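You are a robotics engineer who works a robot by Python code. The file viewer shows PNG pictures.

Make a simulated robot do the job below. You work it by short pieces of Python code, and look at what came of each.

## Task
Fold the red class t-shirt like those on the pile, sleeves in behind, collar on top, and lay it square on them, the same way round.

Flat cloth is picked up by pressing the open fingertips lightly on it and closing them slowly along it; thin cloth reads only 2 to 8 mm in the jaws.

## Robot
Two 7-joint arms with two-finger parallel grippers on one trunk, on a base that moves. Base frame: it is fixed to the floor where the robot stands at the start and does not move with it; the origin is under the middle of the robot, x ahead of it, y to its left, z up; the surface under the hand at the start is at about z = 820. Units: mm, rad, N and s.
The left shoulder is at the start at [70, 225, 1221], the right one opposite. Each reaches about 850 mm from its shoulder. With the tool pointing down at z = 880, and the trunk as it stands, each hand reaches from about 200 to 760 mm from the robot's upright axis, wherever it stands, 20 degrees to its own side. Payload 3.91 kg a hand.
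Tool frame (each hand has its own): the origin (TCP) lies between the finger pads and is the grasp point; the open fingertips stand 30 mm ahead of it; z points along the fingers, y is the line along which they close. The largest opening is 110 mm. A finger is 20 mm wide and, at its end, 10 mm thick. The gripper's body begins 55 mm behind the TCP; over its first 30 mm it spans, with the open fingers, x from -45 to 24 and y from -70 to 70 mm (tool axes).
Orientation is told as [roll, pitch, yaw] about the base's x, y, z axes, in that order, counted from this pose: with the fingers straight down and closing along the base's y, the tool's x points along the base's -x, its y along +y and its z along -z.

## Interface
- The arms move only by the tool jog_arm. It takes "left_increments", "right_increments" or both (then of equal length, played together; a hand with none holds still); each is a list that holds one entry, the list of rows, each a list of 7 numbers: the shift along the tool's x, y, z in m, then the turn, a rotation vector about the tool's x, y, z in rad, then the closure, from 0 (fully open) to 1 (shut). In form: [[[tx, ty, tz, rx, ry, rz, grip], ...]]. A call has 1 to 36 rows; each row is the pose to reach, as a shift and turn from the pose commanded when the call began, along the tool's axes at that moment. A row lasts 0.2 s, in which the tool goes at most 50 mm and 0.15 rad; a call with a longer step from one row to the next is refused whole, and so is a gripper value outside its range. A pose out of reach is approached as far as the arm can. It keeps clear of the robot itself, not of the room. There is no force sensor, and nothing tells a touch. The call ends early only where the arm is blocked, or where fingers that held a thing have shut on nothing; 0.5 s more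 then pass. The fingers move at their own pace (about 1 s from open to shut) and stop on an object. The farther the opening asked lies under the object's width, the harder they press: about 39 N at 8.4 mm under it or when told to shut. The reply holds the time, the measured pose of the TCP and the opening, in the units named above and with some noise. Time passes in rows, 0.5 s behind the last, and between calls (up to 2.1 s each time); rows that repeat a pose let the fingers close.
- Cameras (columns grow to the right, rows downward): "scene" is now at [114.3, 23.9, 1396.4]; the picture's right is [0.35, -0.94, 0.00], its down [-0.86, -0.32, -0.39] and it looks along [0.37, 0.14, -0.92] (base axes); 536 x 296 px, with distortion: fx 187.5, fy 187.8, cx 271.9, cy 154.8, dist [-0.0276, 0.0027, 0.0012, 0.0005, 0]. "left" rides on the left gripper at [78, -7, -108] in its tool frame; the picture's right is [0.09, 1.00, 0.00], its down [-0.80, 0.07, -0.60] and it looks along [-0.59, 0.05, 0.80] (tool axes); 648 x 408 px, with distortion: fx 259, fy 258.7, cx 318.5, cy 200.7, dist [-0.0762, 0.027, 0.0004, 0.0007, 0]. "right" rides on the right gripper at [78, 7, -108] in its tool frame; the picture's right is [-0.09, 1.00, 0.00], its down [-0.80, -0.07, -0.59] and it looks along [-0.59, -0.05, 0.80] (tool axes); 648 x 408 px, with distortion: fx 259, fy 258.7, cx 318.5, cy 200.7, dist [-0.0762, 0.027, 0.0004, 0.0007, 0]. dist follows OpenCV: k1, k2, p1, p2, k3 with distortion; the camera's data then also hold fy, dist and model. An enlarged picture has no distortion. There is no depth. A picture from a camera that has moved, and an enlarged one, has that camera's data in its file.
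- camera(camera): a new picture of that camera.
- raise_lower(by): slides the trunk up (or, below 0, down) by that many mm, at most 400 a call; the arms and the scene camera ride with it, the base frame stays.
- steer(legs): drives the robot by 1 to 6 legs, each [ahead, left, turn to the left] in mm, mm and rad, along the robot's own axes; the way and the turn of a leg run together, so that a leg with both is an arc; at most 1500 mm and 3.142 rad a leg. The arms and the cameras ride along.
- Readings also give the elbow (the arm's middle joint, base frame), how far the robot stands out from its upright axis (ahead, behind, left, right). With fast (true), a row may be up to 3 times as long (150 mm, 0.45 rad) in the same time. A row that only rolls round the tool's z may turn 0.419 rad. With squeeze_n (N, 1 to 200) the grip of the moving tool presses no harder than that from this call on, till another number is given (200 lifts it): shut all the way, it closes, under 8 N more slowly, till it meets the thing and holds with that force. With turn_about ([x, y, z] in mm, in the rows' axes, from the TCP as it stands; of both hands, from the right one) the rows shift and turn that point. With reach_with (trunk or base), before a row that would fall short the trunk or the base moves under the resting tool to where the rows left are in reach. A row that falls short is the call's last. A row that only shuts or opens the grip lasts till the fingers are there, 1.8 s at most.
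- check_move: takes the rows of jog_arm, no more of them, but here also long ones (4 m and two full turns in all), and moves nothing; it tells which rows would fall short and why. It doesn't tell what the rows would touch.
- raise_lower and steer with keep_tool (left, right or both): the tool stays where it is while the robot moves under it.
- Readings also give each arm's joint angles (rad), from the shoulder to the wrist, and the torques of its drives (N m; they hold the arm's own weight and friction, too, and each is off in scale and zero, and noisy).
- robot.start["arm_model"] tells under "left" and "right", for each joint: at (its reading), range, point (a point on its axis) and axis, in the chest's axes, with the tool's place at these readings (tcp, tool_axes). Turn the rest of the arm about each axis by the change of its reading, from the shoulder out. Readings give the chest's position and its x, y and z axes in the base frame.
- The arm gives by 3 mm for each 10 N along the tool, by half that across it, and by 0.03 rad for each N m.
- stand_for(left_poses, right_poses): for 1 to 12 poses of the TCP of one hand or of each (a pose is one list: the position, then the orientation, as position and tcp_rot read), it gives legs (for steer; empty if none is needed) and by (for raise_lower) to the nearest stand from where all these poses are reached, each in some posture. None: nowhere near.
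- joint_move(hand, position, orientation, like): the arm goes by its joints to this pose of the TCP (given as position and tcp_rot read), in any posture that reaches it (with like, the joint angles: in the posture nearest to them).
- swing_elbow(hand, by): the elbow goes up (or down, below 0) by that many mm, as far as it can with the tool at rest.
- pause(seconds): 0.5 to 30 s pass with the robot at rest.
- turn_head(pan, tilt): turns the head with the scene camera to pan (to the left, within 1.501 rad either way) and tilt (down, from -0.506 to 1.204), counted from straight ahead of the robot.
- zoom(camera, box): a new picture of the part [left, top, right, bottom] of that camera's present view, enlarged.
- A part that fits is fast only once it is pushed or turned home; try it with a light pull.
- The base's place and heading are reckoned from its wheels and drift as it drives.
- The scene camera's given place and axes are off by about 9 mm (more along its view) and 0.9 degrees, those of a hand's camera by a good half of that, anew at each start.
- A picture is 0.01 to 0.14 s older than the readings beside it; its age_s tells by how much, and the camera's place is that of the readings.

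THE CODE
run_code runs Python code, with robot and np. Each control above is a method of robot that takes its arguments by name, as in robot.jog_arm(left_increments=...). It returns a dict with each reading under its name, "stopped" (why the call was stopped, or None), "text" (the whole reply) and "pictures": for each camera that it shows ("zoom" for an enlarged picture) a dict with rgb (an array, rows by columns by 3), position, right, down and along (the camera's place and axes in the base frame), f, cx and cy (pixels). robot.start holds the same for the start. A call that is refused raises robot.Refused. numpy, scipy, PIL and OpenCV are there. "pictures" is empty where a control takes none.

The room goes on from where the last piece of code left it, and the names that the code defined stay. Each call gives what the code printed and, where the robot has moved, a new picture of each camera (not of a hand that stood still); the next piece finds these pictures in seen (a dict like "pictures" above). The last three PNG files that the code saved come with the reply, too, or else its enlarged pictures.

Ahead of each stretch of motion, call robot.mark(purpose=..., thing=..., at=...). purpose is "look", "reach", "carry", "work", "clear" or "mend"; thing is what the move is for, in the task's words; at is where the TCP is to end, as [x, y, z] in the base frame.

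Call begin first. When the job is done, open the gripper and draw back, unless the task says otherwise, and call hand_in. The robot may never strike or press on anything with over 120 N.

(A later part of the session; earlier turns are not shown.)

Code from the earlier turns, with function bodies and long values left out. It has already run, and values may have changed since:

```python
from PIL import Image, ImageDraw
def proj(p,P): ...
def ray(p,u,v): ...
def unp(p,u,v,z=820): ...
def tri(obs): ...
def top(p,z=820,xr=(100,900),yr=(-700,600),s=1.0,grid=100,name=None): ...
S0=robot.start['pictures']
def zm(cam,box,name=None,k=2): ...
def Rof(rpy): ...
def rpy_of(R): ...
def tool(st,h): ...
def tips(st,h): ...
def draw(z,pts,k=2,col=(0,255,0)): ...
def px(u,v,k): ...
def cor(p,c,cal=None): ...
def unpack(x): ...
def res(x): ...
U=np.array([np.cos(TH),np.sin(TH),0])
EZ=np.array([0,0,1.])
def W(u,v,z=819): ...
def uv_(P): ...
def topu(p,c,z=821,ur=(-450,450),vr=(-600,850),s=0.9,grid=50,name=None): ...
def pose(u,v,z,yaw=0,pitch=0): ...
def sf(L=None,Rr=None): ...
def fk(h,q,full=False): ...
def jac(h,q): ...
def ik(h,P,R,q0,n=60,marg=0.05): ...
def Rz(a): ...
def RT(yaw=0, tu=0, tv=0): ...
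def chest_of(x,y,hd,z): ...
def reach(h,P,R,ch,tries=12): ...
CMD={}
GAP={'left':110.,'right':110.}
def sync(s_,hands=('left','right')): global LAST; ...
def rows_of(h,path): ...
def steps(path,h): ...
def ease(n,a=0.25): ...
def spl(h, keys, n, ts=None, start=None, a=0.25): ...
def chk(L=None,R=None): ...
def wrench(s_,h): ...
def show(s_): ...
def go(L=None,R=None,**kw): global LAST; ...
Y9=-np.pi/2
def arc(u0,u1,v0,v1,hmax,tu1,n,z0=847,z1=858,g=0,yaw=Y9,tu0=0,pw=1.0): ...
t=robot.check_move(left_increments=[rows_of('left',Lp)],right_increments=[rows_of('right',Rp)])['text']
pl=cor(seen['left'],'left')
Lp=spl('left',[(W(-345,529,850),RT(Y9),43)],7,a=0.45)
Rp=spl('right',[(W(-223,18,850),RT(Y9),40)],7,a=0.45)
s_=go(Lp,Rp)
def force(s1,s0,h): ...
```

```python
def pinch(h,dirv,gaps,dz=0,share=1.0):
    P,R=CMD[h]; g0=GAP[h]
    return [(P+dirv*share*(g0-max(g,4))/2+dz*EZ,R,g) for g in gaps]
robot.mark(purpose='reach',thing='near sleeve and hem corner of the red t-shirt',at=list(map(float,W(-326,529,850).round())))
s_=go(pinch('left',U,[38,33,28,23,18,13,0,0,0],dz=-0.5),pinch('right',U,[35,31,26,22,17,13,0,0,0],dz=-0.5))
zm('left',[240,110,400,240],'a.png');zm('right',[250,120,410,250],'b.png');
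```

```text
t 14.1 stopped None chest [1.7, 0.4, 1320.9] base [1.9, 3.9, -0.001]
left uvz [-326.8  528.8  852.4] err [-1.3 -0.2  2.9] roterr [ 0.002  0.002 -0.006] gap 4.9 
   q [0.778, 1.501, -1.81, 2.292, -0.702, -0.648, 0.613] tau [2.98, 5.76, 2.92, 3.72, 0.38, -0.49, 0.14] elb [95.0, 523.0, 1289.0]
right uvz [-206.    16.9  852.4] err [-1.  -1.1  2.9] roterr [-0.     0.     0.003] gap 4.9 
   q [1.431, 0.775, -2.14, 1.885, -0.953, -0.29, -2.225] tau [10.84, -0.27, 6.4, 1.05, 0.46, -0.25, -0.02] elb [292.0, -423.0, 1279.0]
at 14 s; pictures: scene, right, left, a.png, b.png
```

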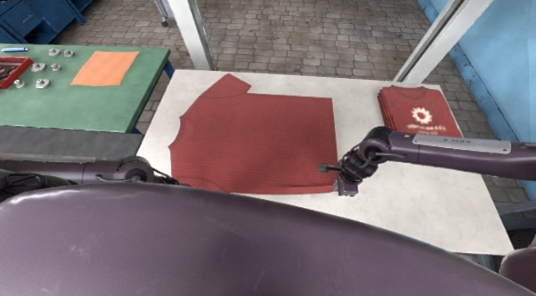

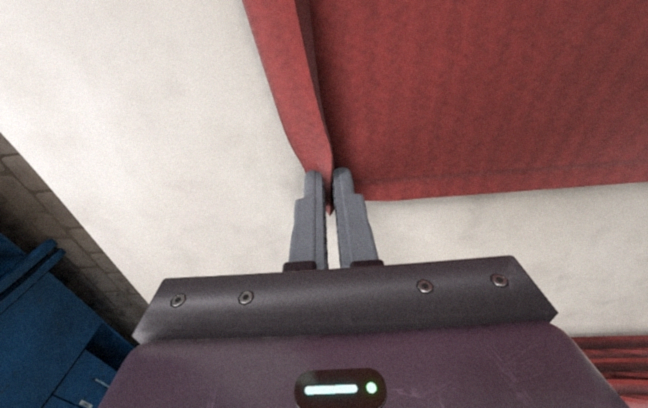

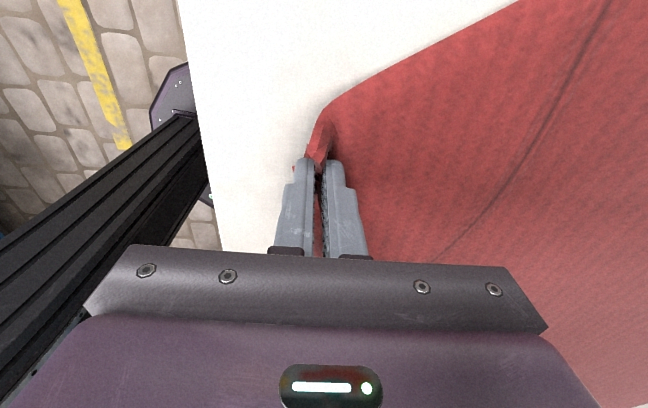

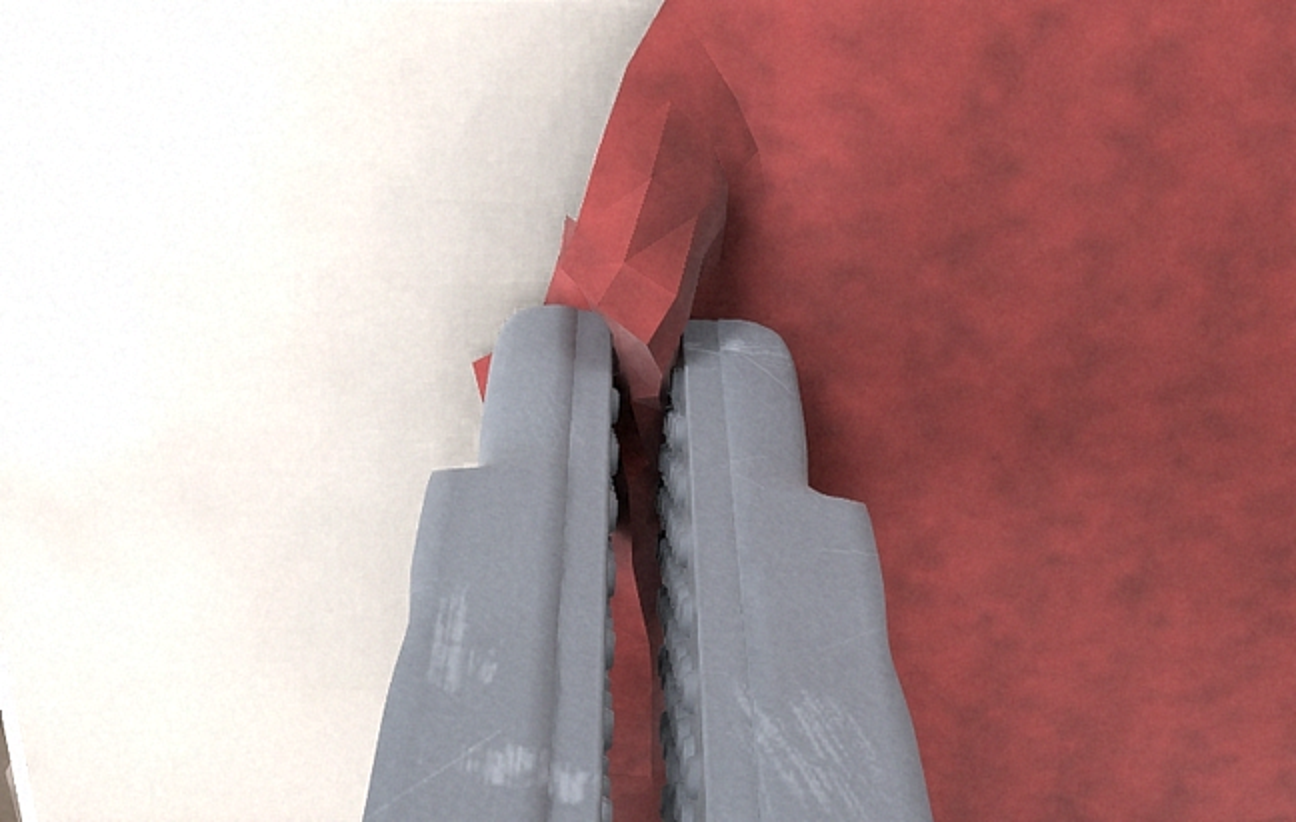

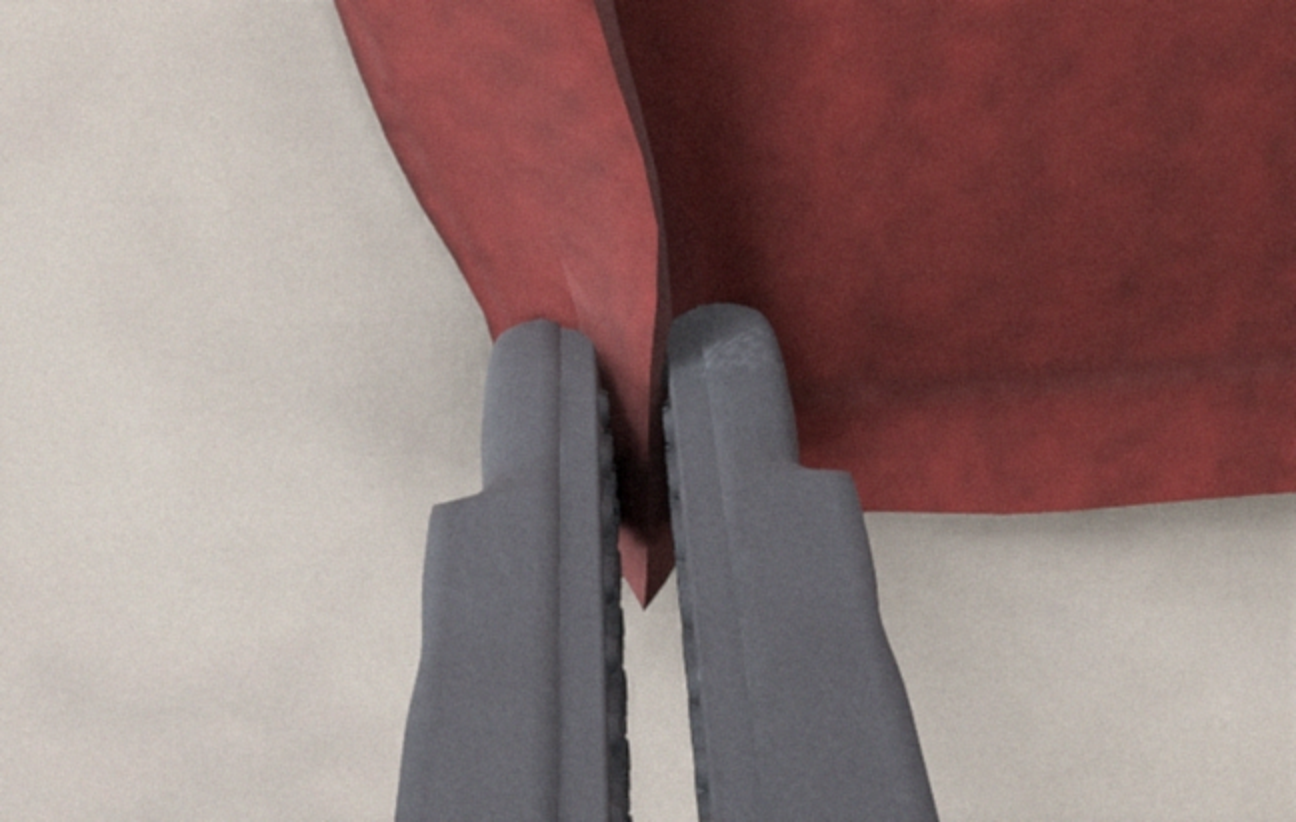

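```python
LF=arc(-326,41,529,529,163,-0.2,24,z0=850,z1=862,pw=0.6); RF=arc(-205,-80,18,18,56,-0.45,24,z0=850,z1=862,pw=0.6)
print(steps(LF,'left'),steps(RF,'right'))
t=robot.check_move(left_increments=[rows_of('left',LF)],right_increments=[rows_of('right',RF)])['text']; print(t)
robot.mark(purpose='work',thing='fold the near side and sleeve of the red t-shirt in',at=list(map(float,LF[-1][0].round())))
if 'every row' in t:
    s_=go(LF[:20],RF[:20])
    topu(seen['scene'],'scene',z=826,ur=(-350,420),vr=(-150,800),s=1.3,name='c.png')
```

```text
(np.float64(28.0), 0.01) (np.float64(10.2), 0.023)
every row is in reach
t 19.5 stopped None chest [6.6, 1.1, 1321.4] base [1.9, 3.9, -0.001]
left uvz [ 25.2 529.  912.3] err [-0.8 -0.   1. ] roterr [ 0.    -0.002 -0.   ] gap 4.6 
   q [1.557, 0.658, -2.131, 1.091, -1.199, 0.34, 0.585] tau [17.0, -0.21, 5.3, -1.2, -0.34, -0.13, 0.15] elb [318.0, 395.0, 1307.0]
right uvz [-75.4  16.9 876.2] err [-0.3 -1.1  0.3] roterr [-0.002 -0.005 -0.   ] gap 4.9 
   q [1.459, 0.199, -2.227, 0.923, -1.285, 0.536, -2.55] tau [18.97, -0.35, 5.39, -3.64, -0.92, 0.12, -0.08] elb [364.0, -269.0, 1276.0]
at 20 s; pictures: scene, right, left, c.png
```

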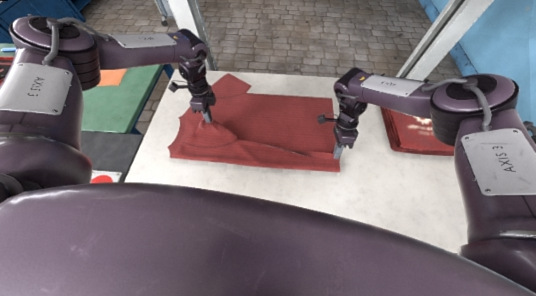

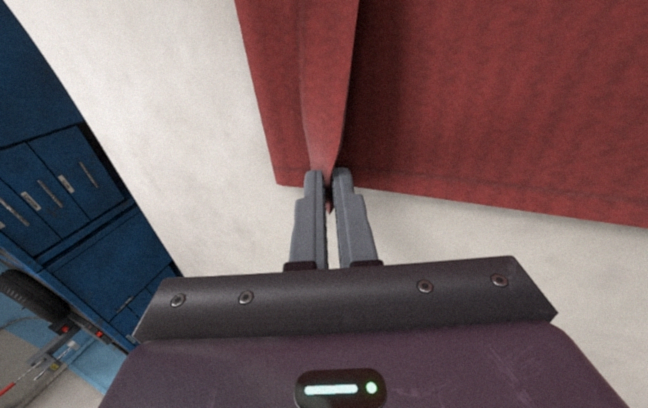

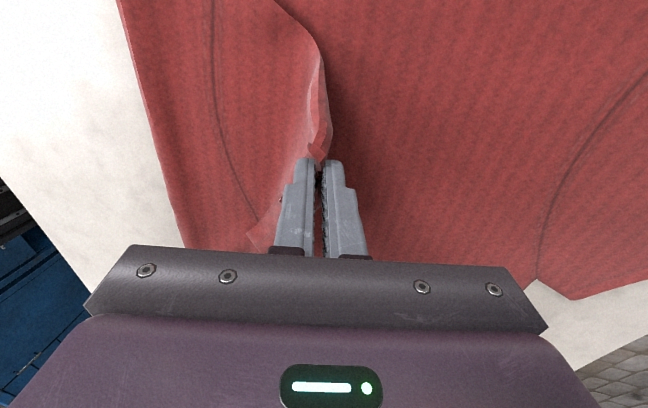

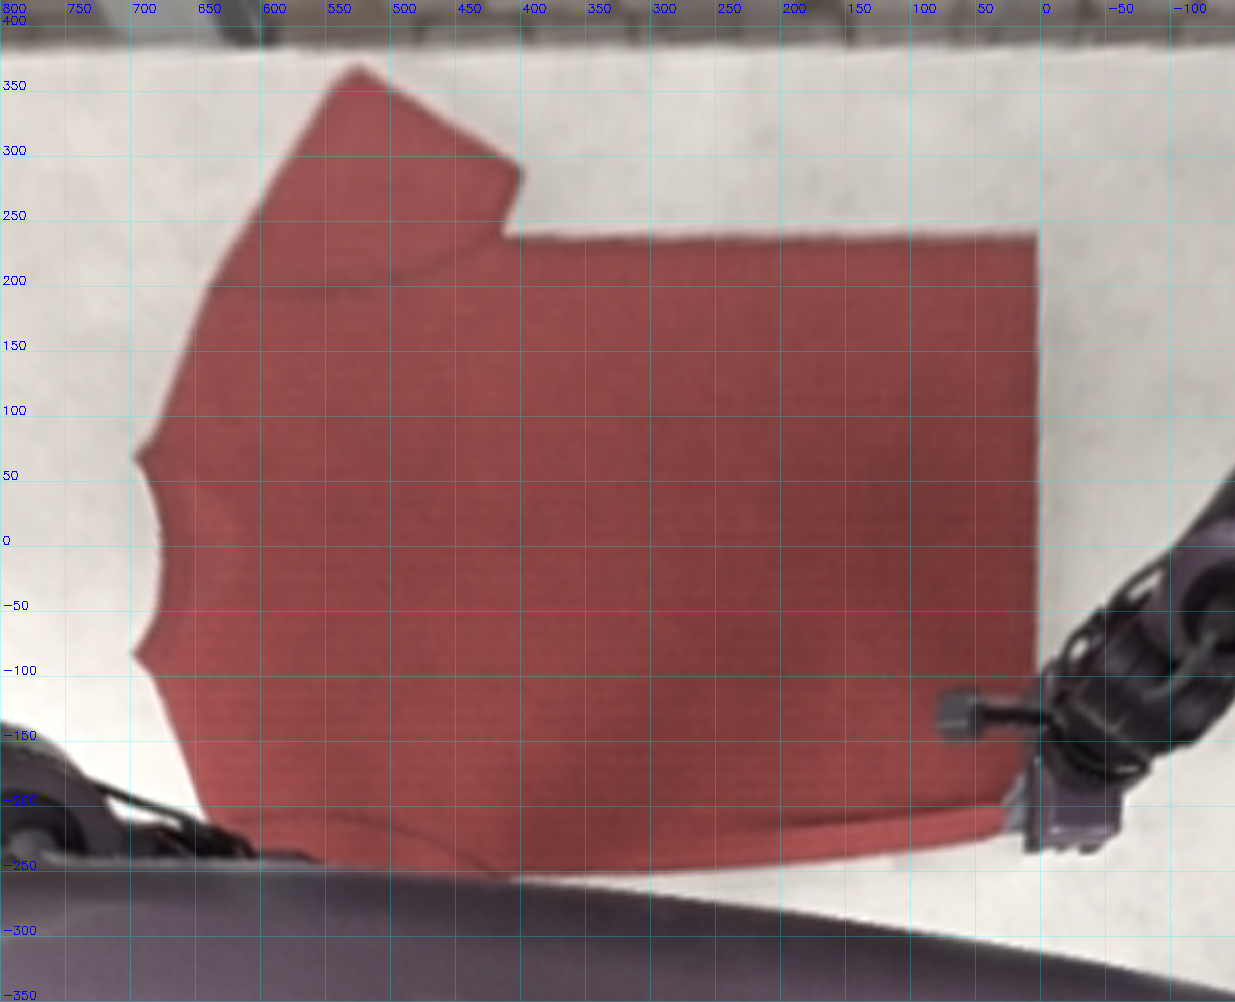

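```python
Z=zm('scene',[155,60,365,185],'a.png',k=3)
topu(Z,'scene',z=823,ur=(-250,420),vr=(-100,780),s=1.5,name='c.png');
```

```text
at 20 s; pictures: a.png, c.png
```

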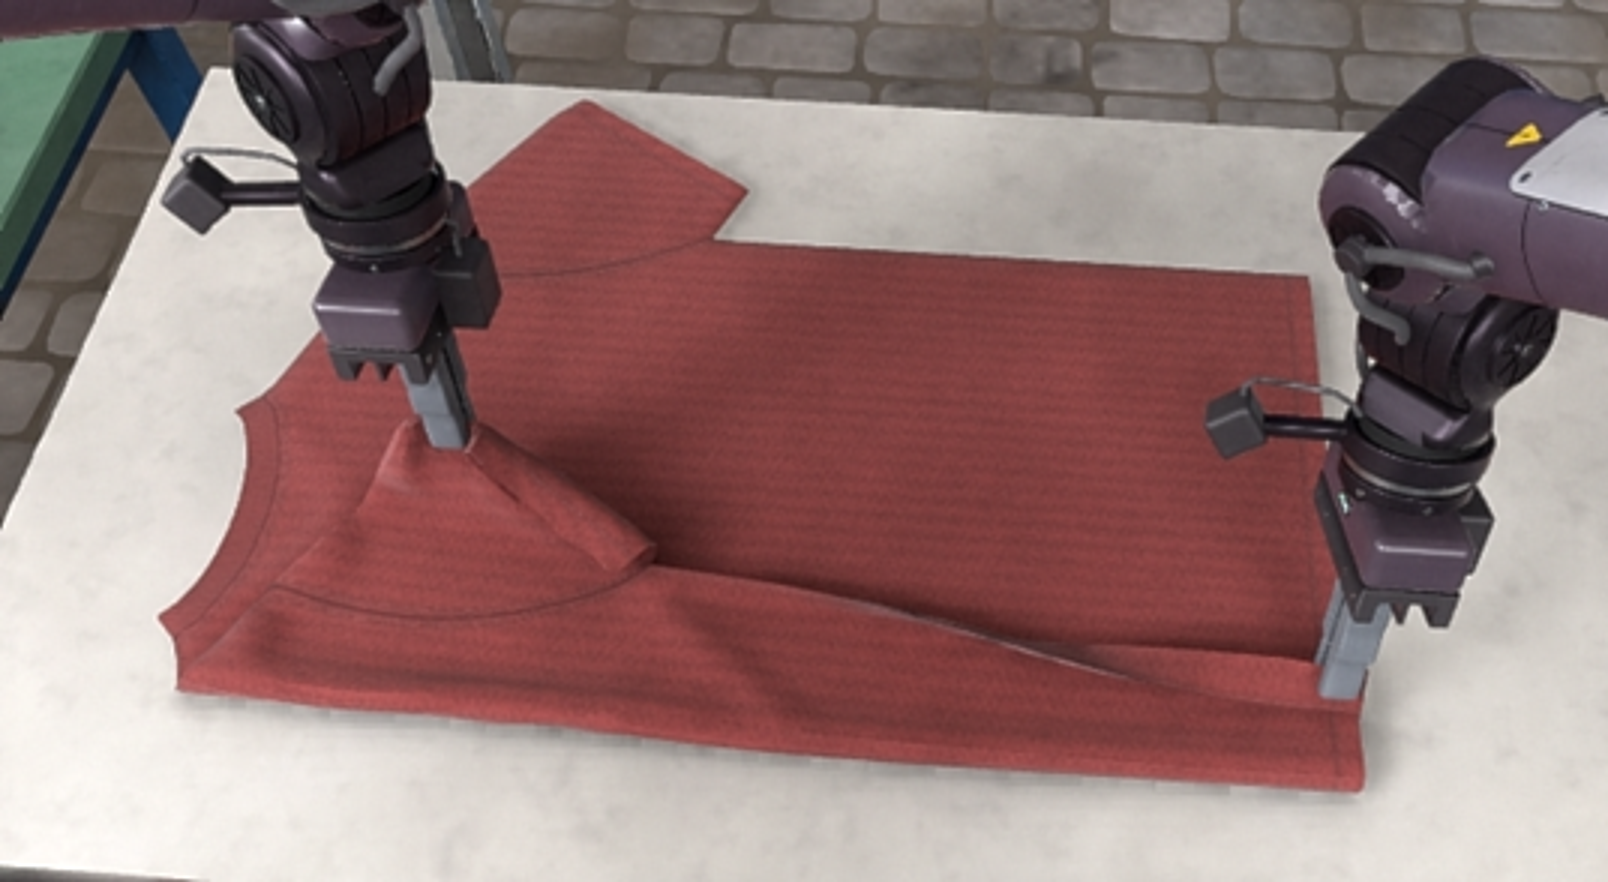

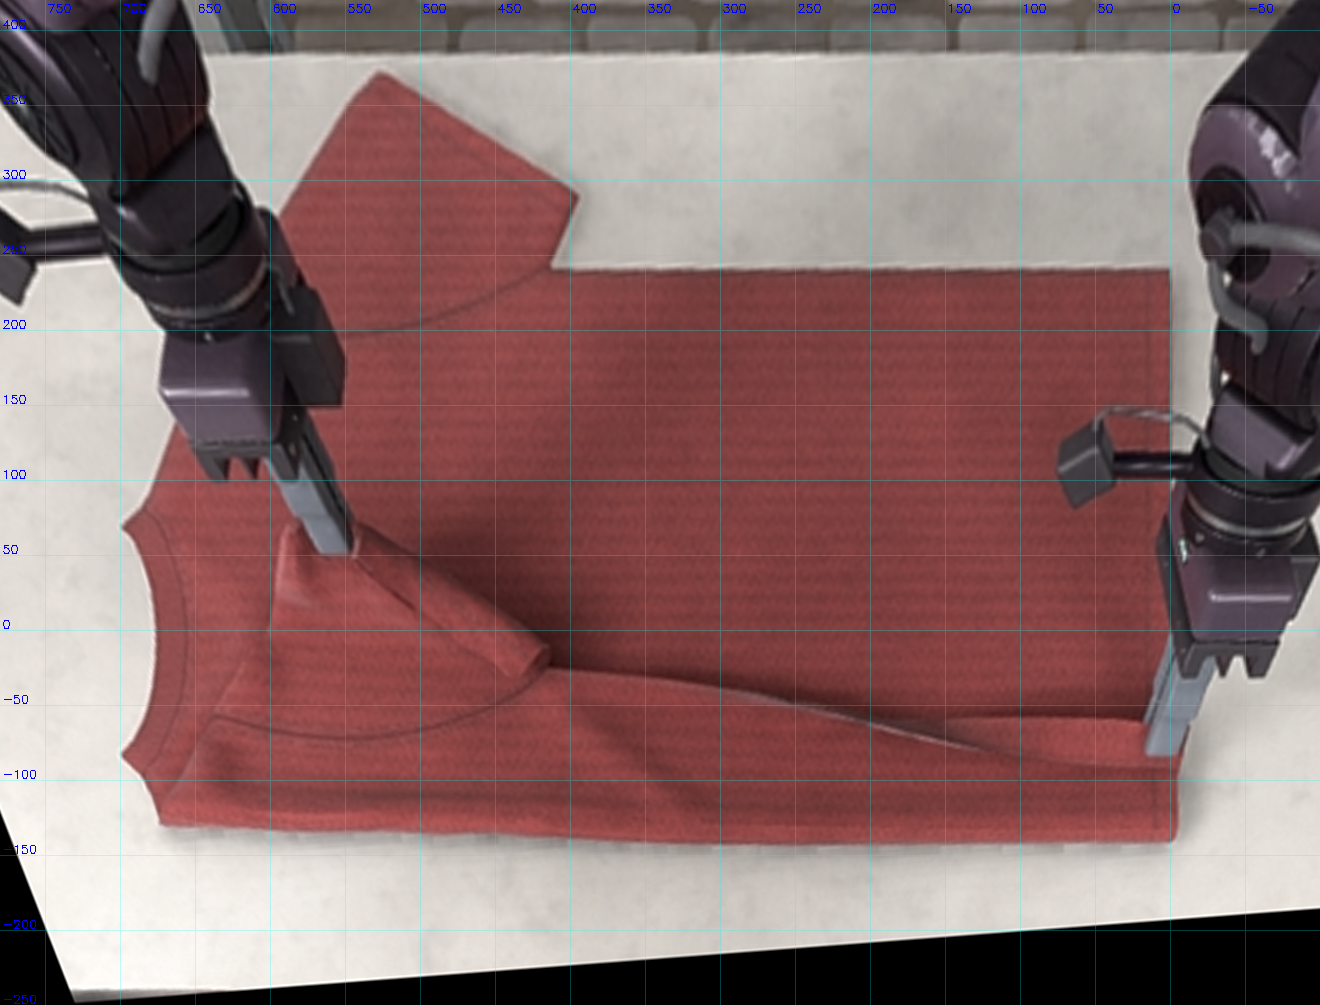

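```python
def tipk(u,v,z,R,g): return (W(u,v,z)-30*R[:,2],R,g)
RL=RT(Y9,tu=-0.2); RR=RT(Y9,tu=-0.45)
Lp=spl('left',[tipk(25,529,835,RL,0)],4)+[tipk(25,529,835,RL,18)]*2
Rp=spl('right',[tipk(-81,18,835,RR,0)],4)+[tipk(-81,18,835,RR,16)]*2
robot.mark(purpose='work',thing='lay the near flap of the red t-shirt down',at=list(map(float,Lp[-1][0].round())))
go(Lp,Rp)
Lp=spl('left',[tipk(60,529,836,RT(Y9,tu=-0.08),18),tipk(90,529,845,RT(Y9),18),tipk(105,529,900,RT(Y9,tu=0.05),30)],10,ts=[0,.35,.6,1])
Rp=spl('right',[tipk(-50,18,836,RT(Y9,tu=-0.3),16),tipk(-20,18,843,RT(Y9,tu=-0.15),16),tipk(20,18,900,RT(Y9),30)],10,ts=[0,.35,.6,1])
t=robot.check_move(left_increments=[rows_of('left',Lp)],right_increments=[rows_of('right',Rp)])['text']; print(t,steps(Lp,'left'),steps(Rp,'right'))
robot.mark(purpose='clear',thing='near flap of the red t-shirt',at=list(map(float,Lp[-1][0].round())))
if 'every row' in t: go(Lp,Rp)
Z=zm('scene',[155,60,365,185],'a.png',k=3)
topu(Z,'scene',z=823,ur=(-250,420),vr=(-100,780),s=1.5,name='c.png');
```

```text
t 22.3 stopped None chest [7.0, 1.3, 1321.3] base [1.9, 3.9, -0.001]
left uvz [ 30.8 528.9 865.9] err [-0.2 -0.1  1.5] roterr [ 0.002  0.001 -0.   ] gap 17.9 
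   q [1.435, 0.545, -2.154, 0.885, -1.147, 0.401, 0.536] tau [18.0, 0.73, 4.15, -1.4, -0.42, -0.04, 0.16] elb [331.0, 366.0, 1275.0]
right uvz [-68.6  16.5 863.3] err [-0.7 -1.5  1.3] roterr [-0.     0.    -0.002] gap 16.0 
   q [1.412, 0.066, -2.381, 0.721, -1.272, 0.728, -2.611] tau [18.93, -0.45, 3.88, -3.97, -1.08, 0.02, -0.04] elb [364.0, -231.0, 1260.0]
every row is in reach (np.float64(18.4), 0.043) (np.float64(21.7), 0.076)
t 25.4 stopped None chest [7.1, 1.0, 1321.3] base [1.9, 3.9, -0.001]
left uvz [102.4 528.7 931.6] err [-1.1 -0.3  1.6] roterr [ 0.005  0.004 -0.   ] gap 28.9 
   q [1.559, 0.616, -2.079, 0.962, -1.087, 0.246, 0.55] tau [18.11, -0.28, 5.16, -1.47, 0.05, -0.19, 0.15] elb [325.0, 384.0, 1309.0]
right uvz [ 19.1  16.1 931. ] err [-0.9 -1.9  1. ] roterr [0.005 0.001 0.001] gap 28.9 
   q [1.616, 0.323, -2.161, 1.108, -1.054, 0.286, -2.423] tau [18.93, -0.67, 7.02, -3.62, 0.12, -0.05, -0.07] elb [360.0, -305.0, 1324.0]
at 25 s; pictures: scene, right, left, a.png, c.png
```

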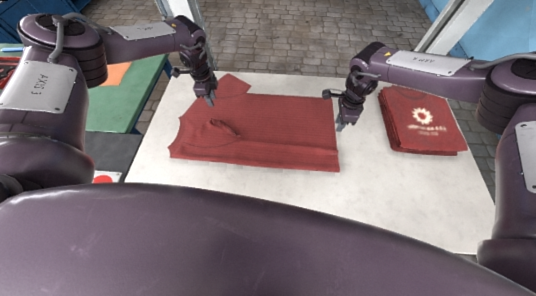

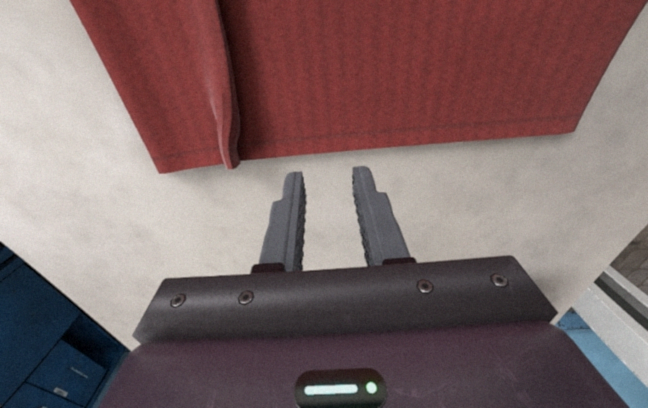

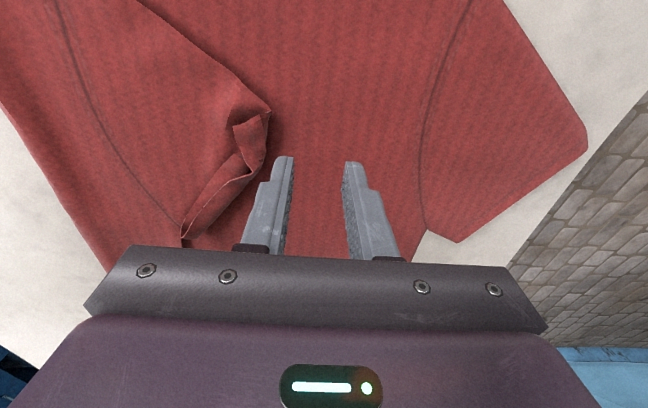

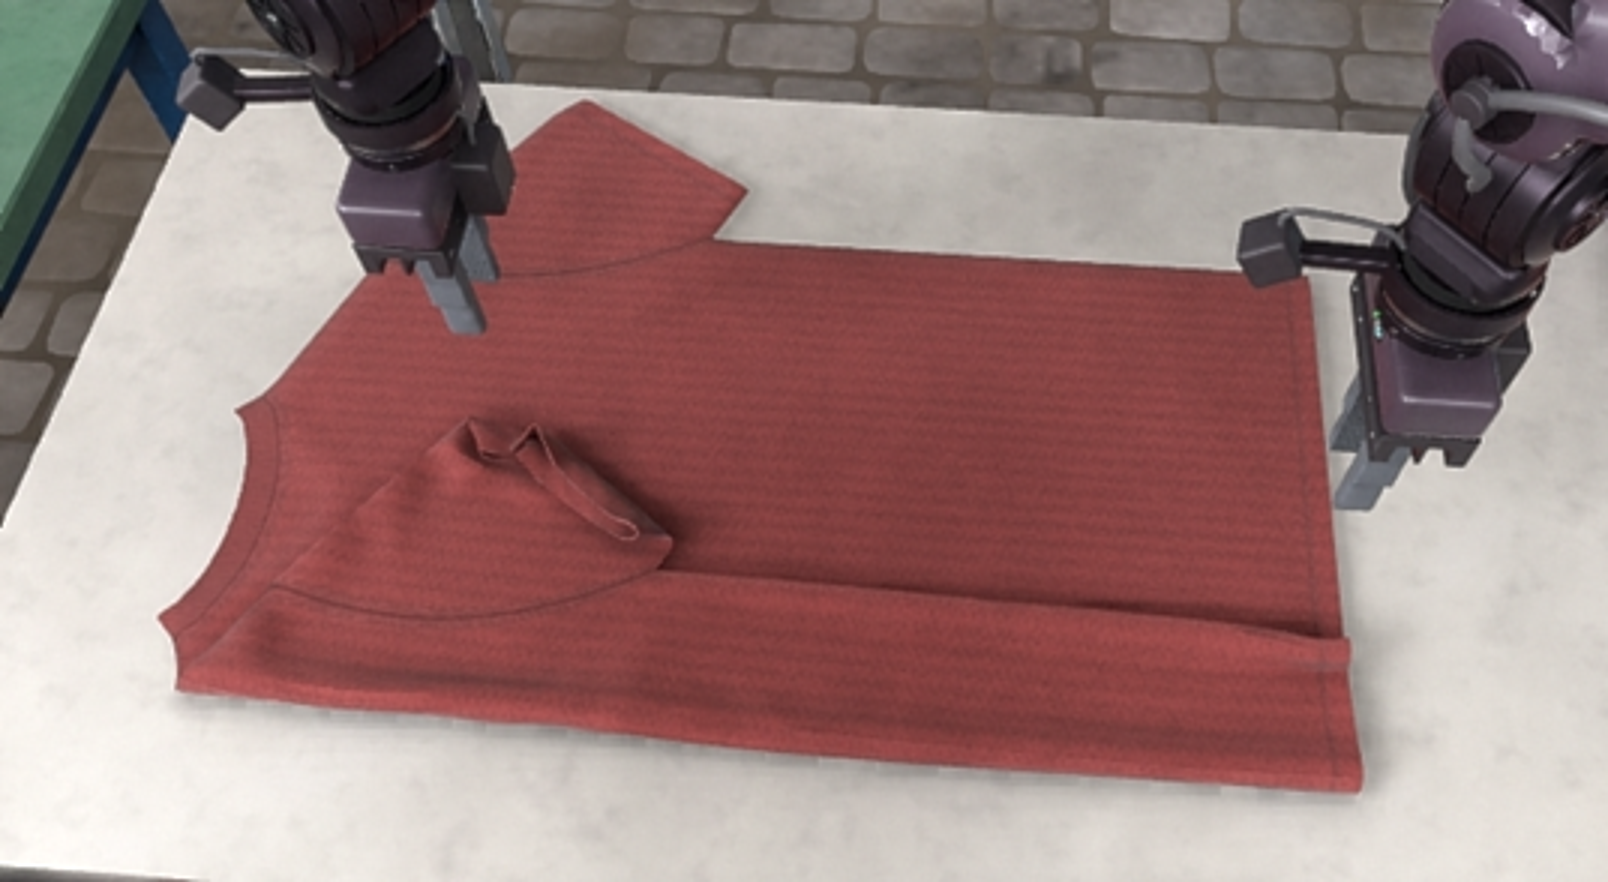

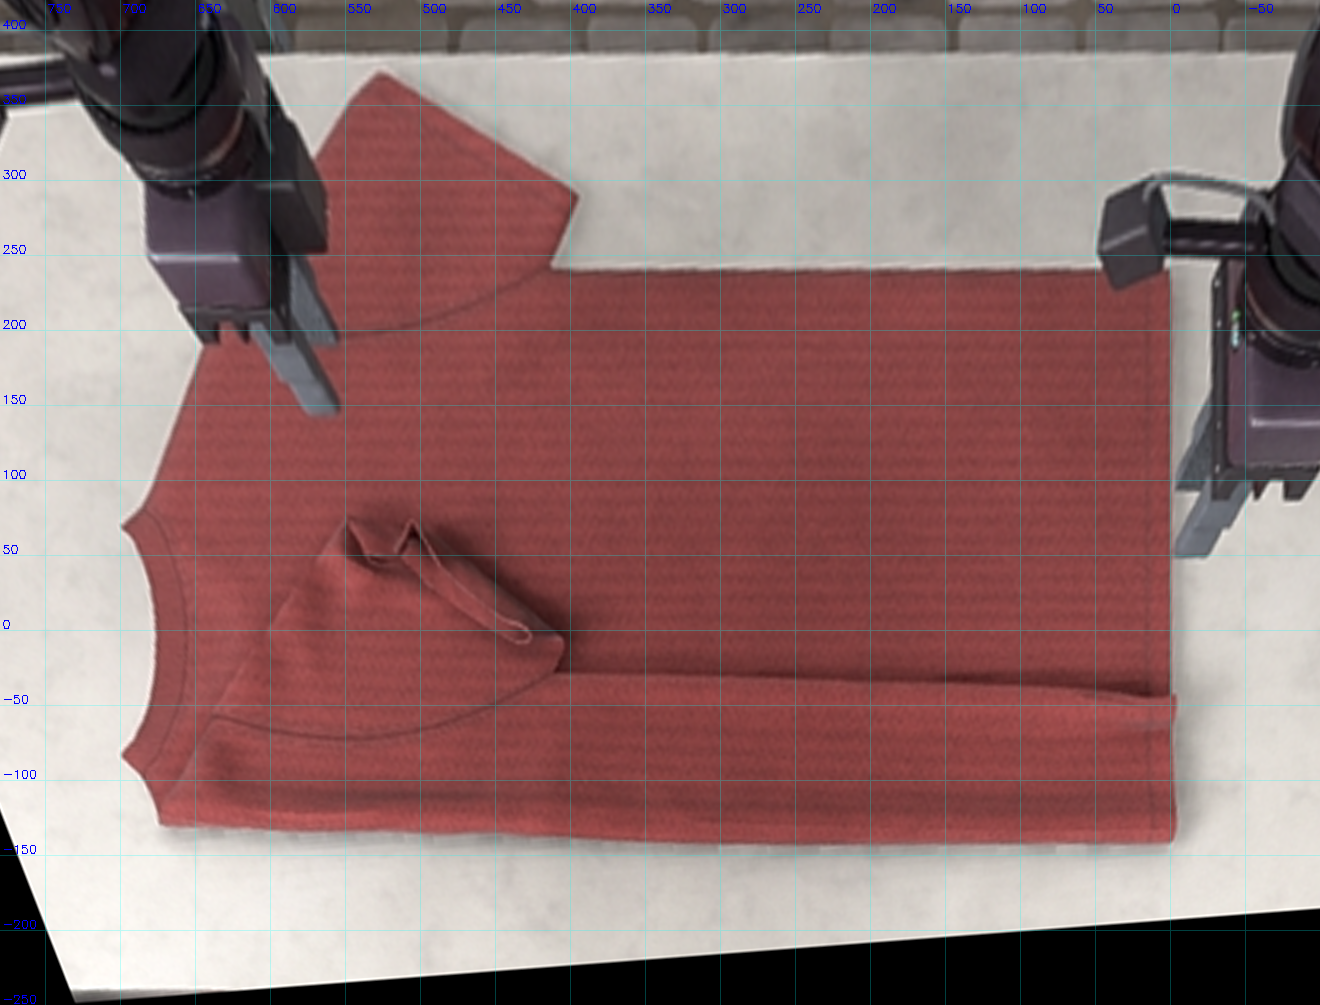

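```python
Zl=zm('left',[150,80,310,260],'a.png')
Zs=zm('scene',[190,105,255,150],'b.png')
topu(seen['left'],'left',z=823,ur=(-160,420),vr=(330,650),s=2,grid=20,name='c.png');
```

```text
at 25 s; pictures: a.png, b.png, c.png
```

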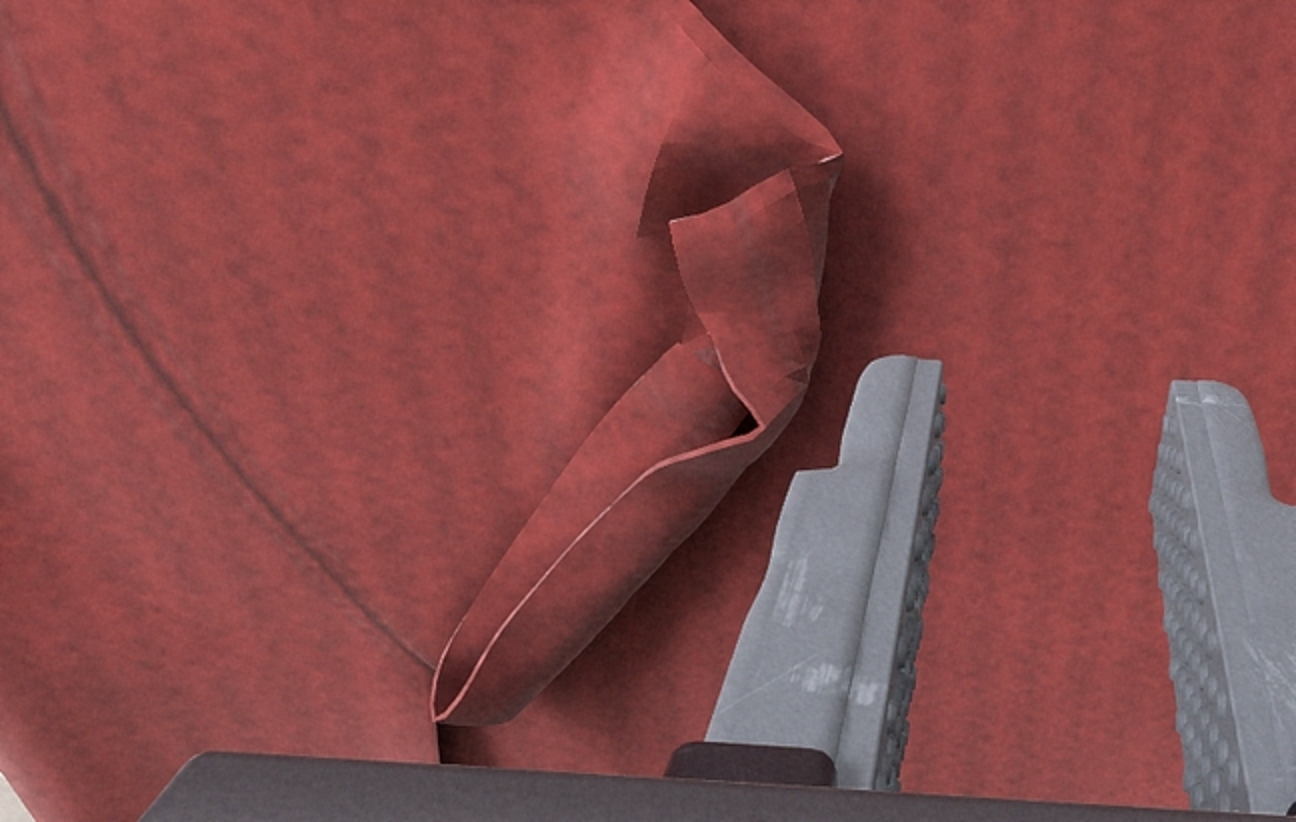

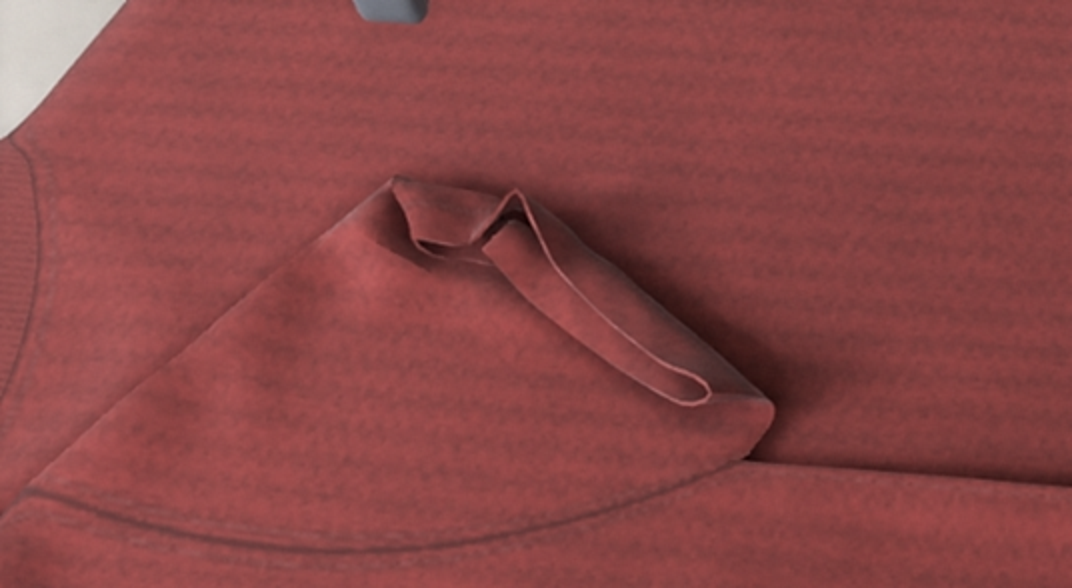

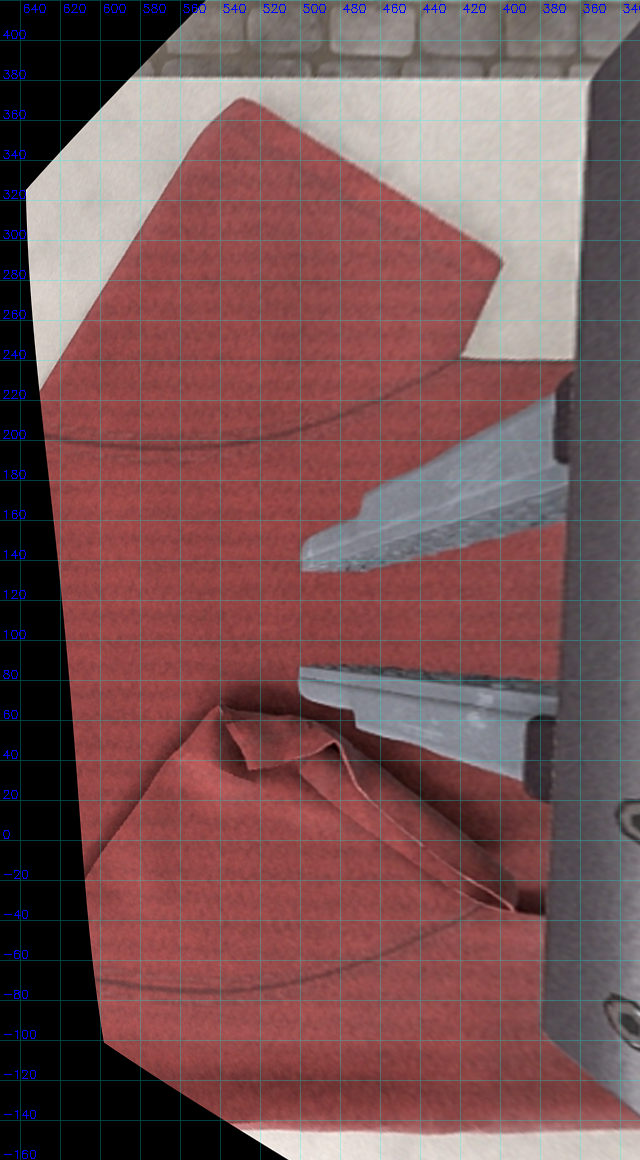

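```python
def T2(a,b,pa,ca,pb,cb,k=2):
    X,e=tri([(cor(pa,ca),*px(*a,k)),(cor(pb,cb),*px(*b,k))]); return uv_(X).round(1),e
for n,a,b in (('crease top',(841,154),(395,177)),('tip',(671,222),(416,243)),('peak',(762,428),(516,190)),('low end',(437,719),(703,400)),('inner edge',(680,345),(483,250))):
    print(n,T2(a,b,Zl,'left',Zs,'scene'))
```

```text
crease top (array([ 68.5, 543.4, 832.1]), [array([-0.2, -0.3]), array([ 0.2, -0.1])])
tip (array([ 39.3, 529.6, 835.1]), [array([1.2, 1.3]), array([-0.7,  0.5])])
peak (array([ 54.8, 495.9, 847.1]), [array([0.6, 0.7]), array([-0.4,  0.3])])
low end (array([-20.8, 419.6, 848. ]), [array([-2.6, -2.2]), array([ 1.7, -1.6])])
inner edge (array([ 38.3, 506.3, 835.5]), [array([0.2, 0.2]), array([-0.1,  0.1])])
at 25 s; pictures: none, as the robot has not moved
```

```python
Rs=RT(np.radians(-32)); d=np.array([0.846,-0.532]); c0=np.array([-16,497])
k=[tipk(30,510,885,RT(np.radians(-50)),50),tipk(*(c0-6*d),850,Rs,56),tipk(*(c0+6*d),831,Rs,56),tipk(*(c0+50*d),830.5,Rs,56),tipk(*(c0+100*d),830.5,Rs,56),tipk(*(c0+125*d),850,RT(np.radians(-40)),52),tipk(105,470,900,RT(np.radians(-65)),43)]
Lp=spl('left',k,26,ts=[0,.2,.32,.41,.55,.72,.83,1],a=0.1)
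t=robot.check_move(left_increments=[rows_of('left',Lp)])['text']; print(t,steps(Lp,'left'))
robot.mark(purpose='mend',thing='smooth the rolled cuff of the near sleeve',at=list(map(float,Lp[-1][0].round())))
if 'every row' in t: go(Lp)
Z=zm('scene',[155,60,365,185],'a.png',k=3)
topu(Z,'scene',z=823,ur=(-250,420),vr=(-100,780),s=1.5,name='c.png');
```

```text
every row is in reach (np.float64(25.3), 0.147)
t 31.1 stopped None chest [7.2, 0.6, 1322.0] base [1.9, 3.9, -0.001]
left uvz [104.  469.9 932. ] err [-1.  -0.1  2. ] roterr [-0.002 -0.001 -0.001] gap 43.7 
   q [1.529, 0.473, -2.044, 0.871, -1.154, 0.278, 1.031] tau [19.58, -0.7, 4.71, -1.26, -0.14, -0.11, 0.15] elb [345.0, 346.0, 1302.0]
right uvz [ 18.8  16.  930.7] err [-1.2 -2.   0.7] roterr [0.005 0.001 0.001] gap 28.9 
   q [1.616, 0.323, -2.162, 1.108, -1.052, 0.286, -2.423] tau [19.56, -0.61, 7.52, -3.31, -0.01, -0.12, -0.05] elb [360.0, -305.0, 1324.0]
at 31 s; pictures: scene, left, a.png, c.png
```

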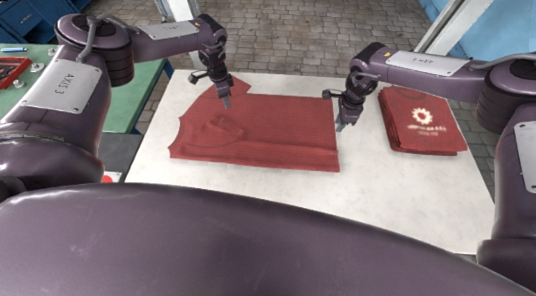

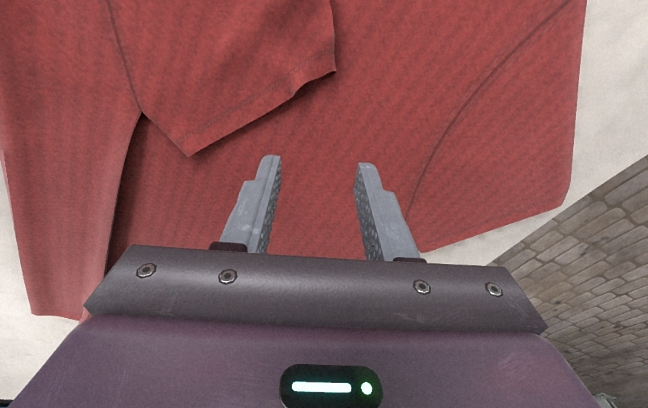

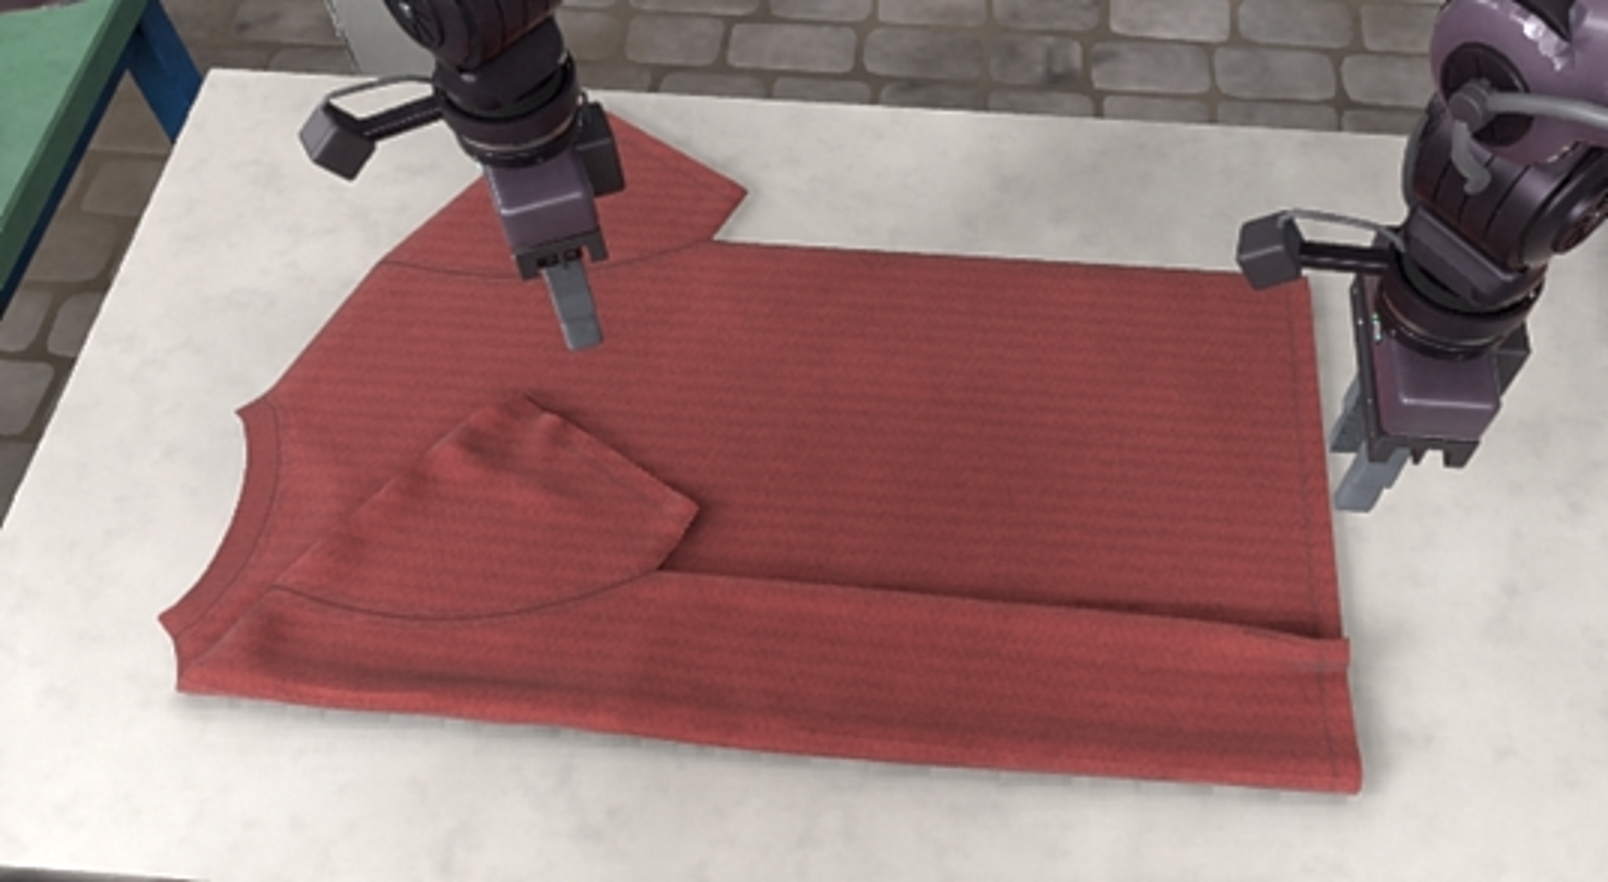

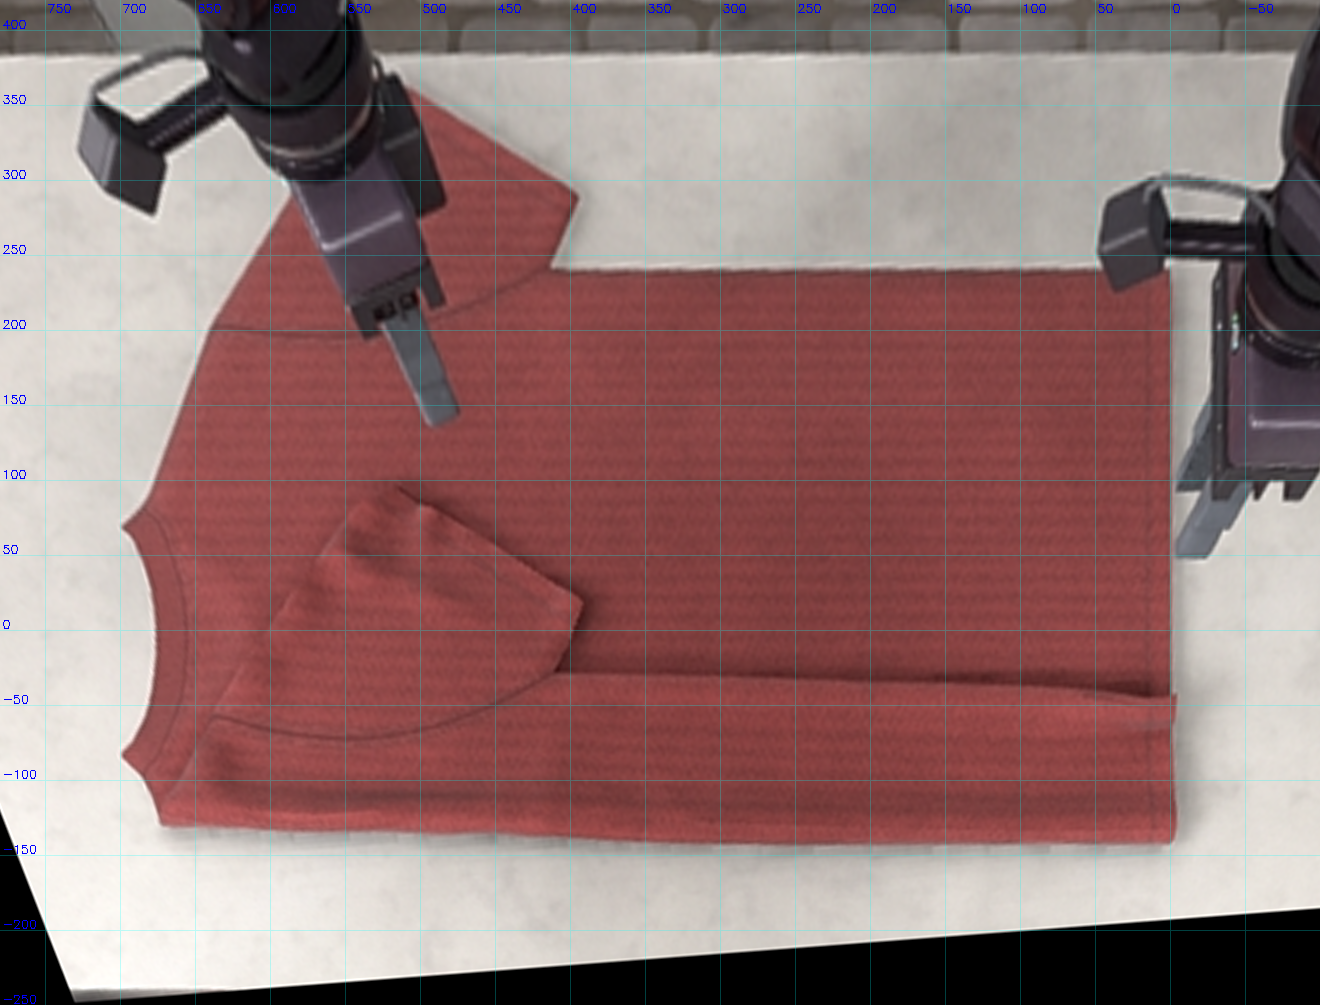

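```python
sc=cor(seen['scene'],'scene')
Image.fromarray(S0['right']['rgb'][250:408,500:648]).resize((888,948),Image.BICUBIC).save('a.png')
Image.fromarray(S0['left']['rgb'][250:408,0:148]).resize((888,948),Image.BICUBIC).save('b.png')
topu(seen['scene'],'scene',z=820,ur=(200,1000),vr=(-1000,1100),s=0.6,grid=100,name='c.png');
```

```text
at 31 s; pictures: a.png, b.png, c.png
```

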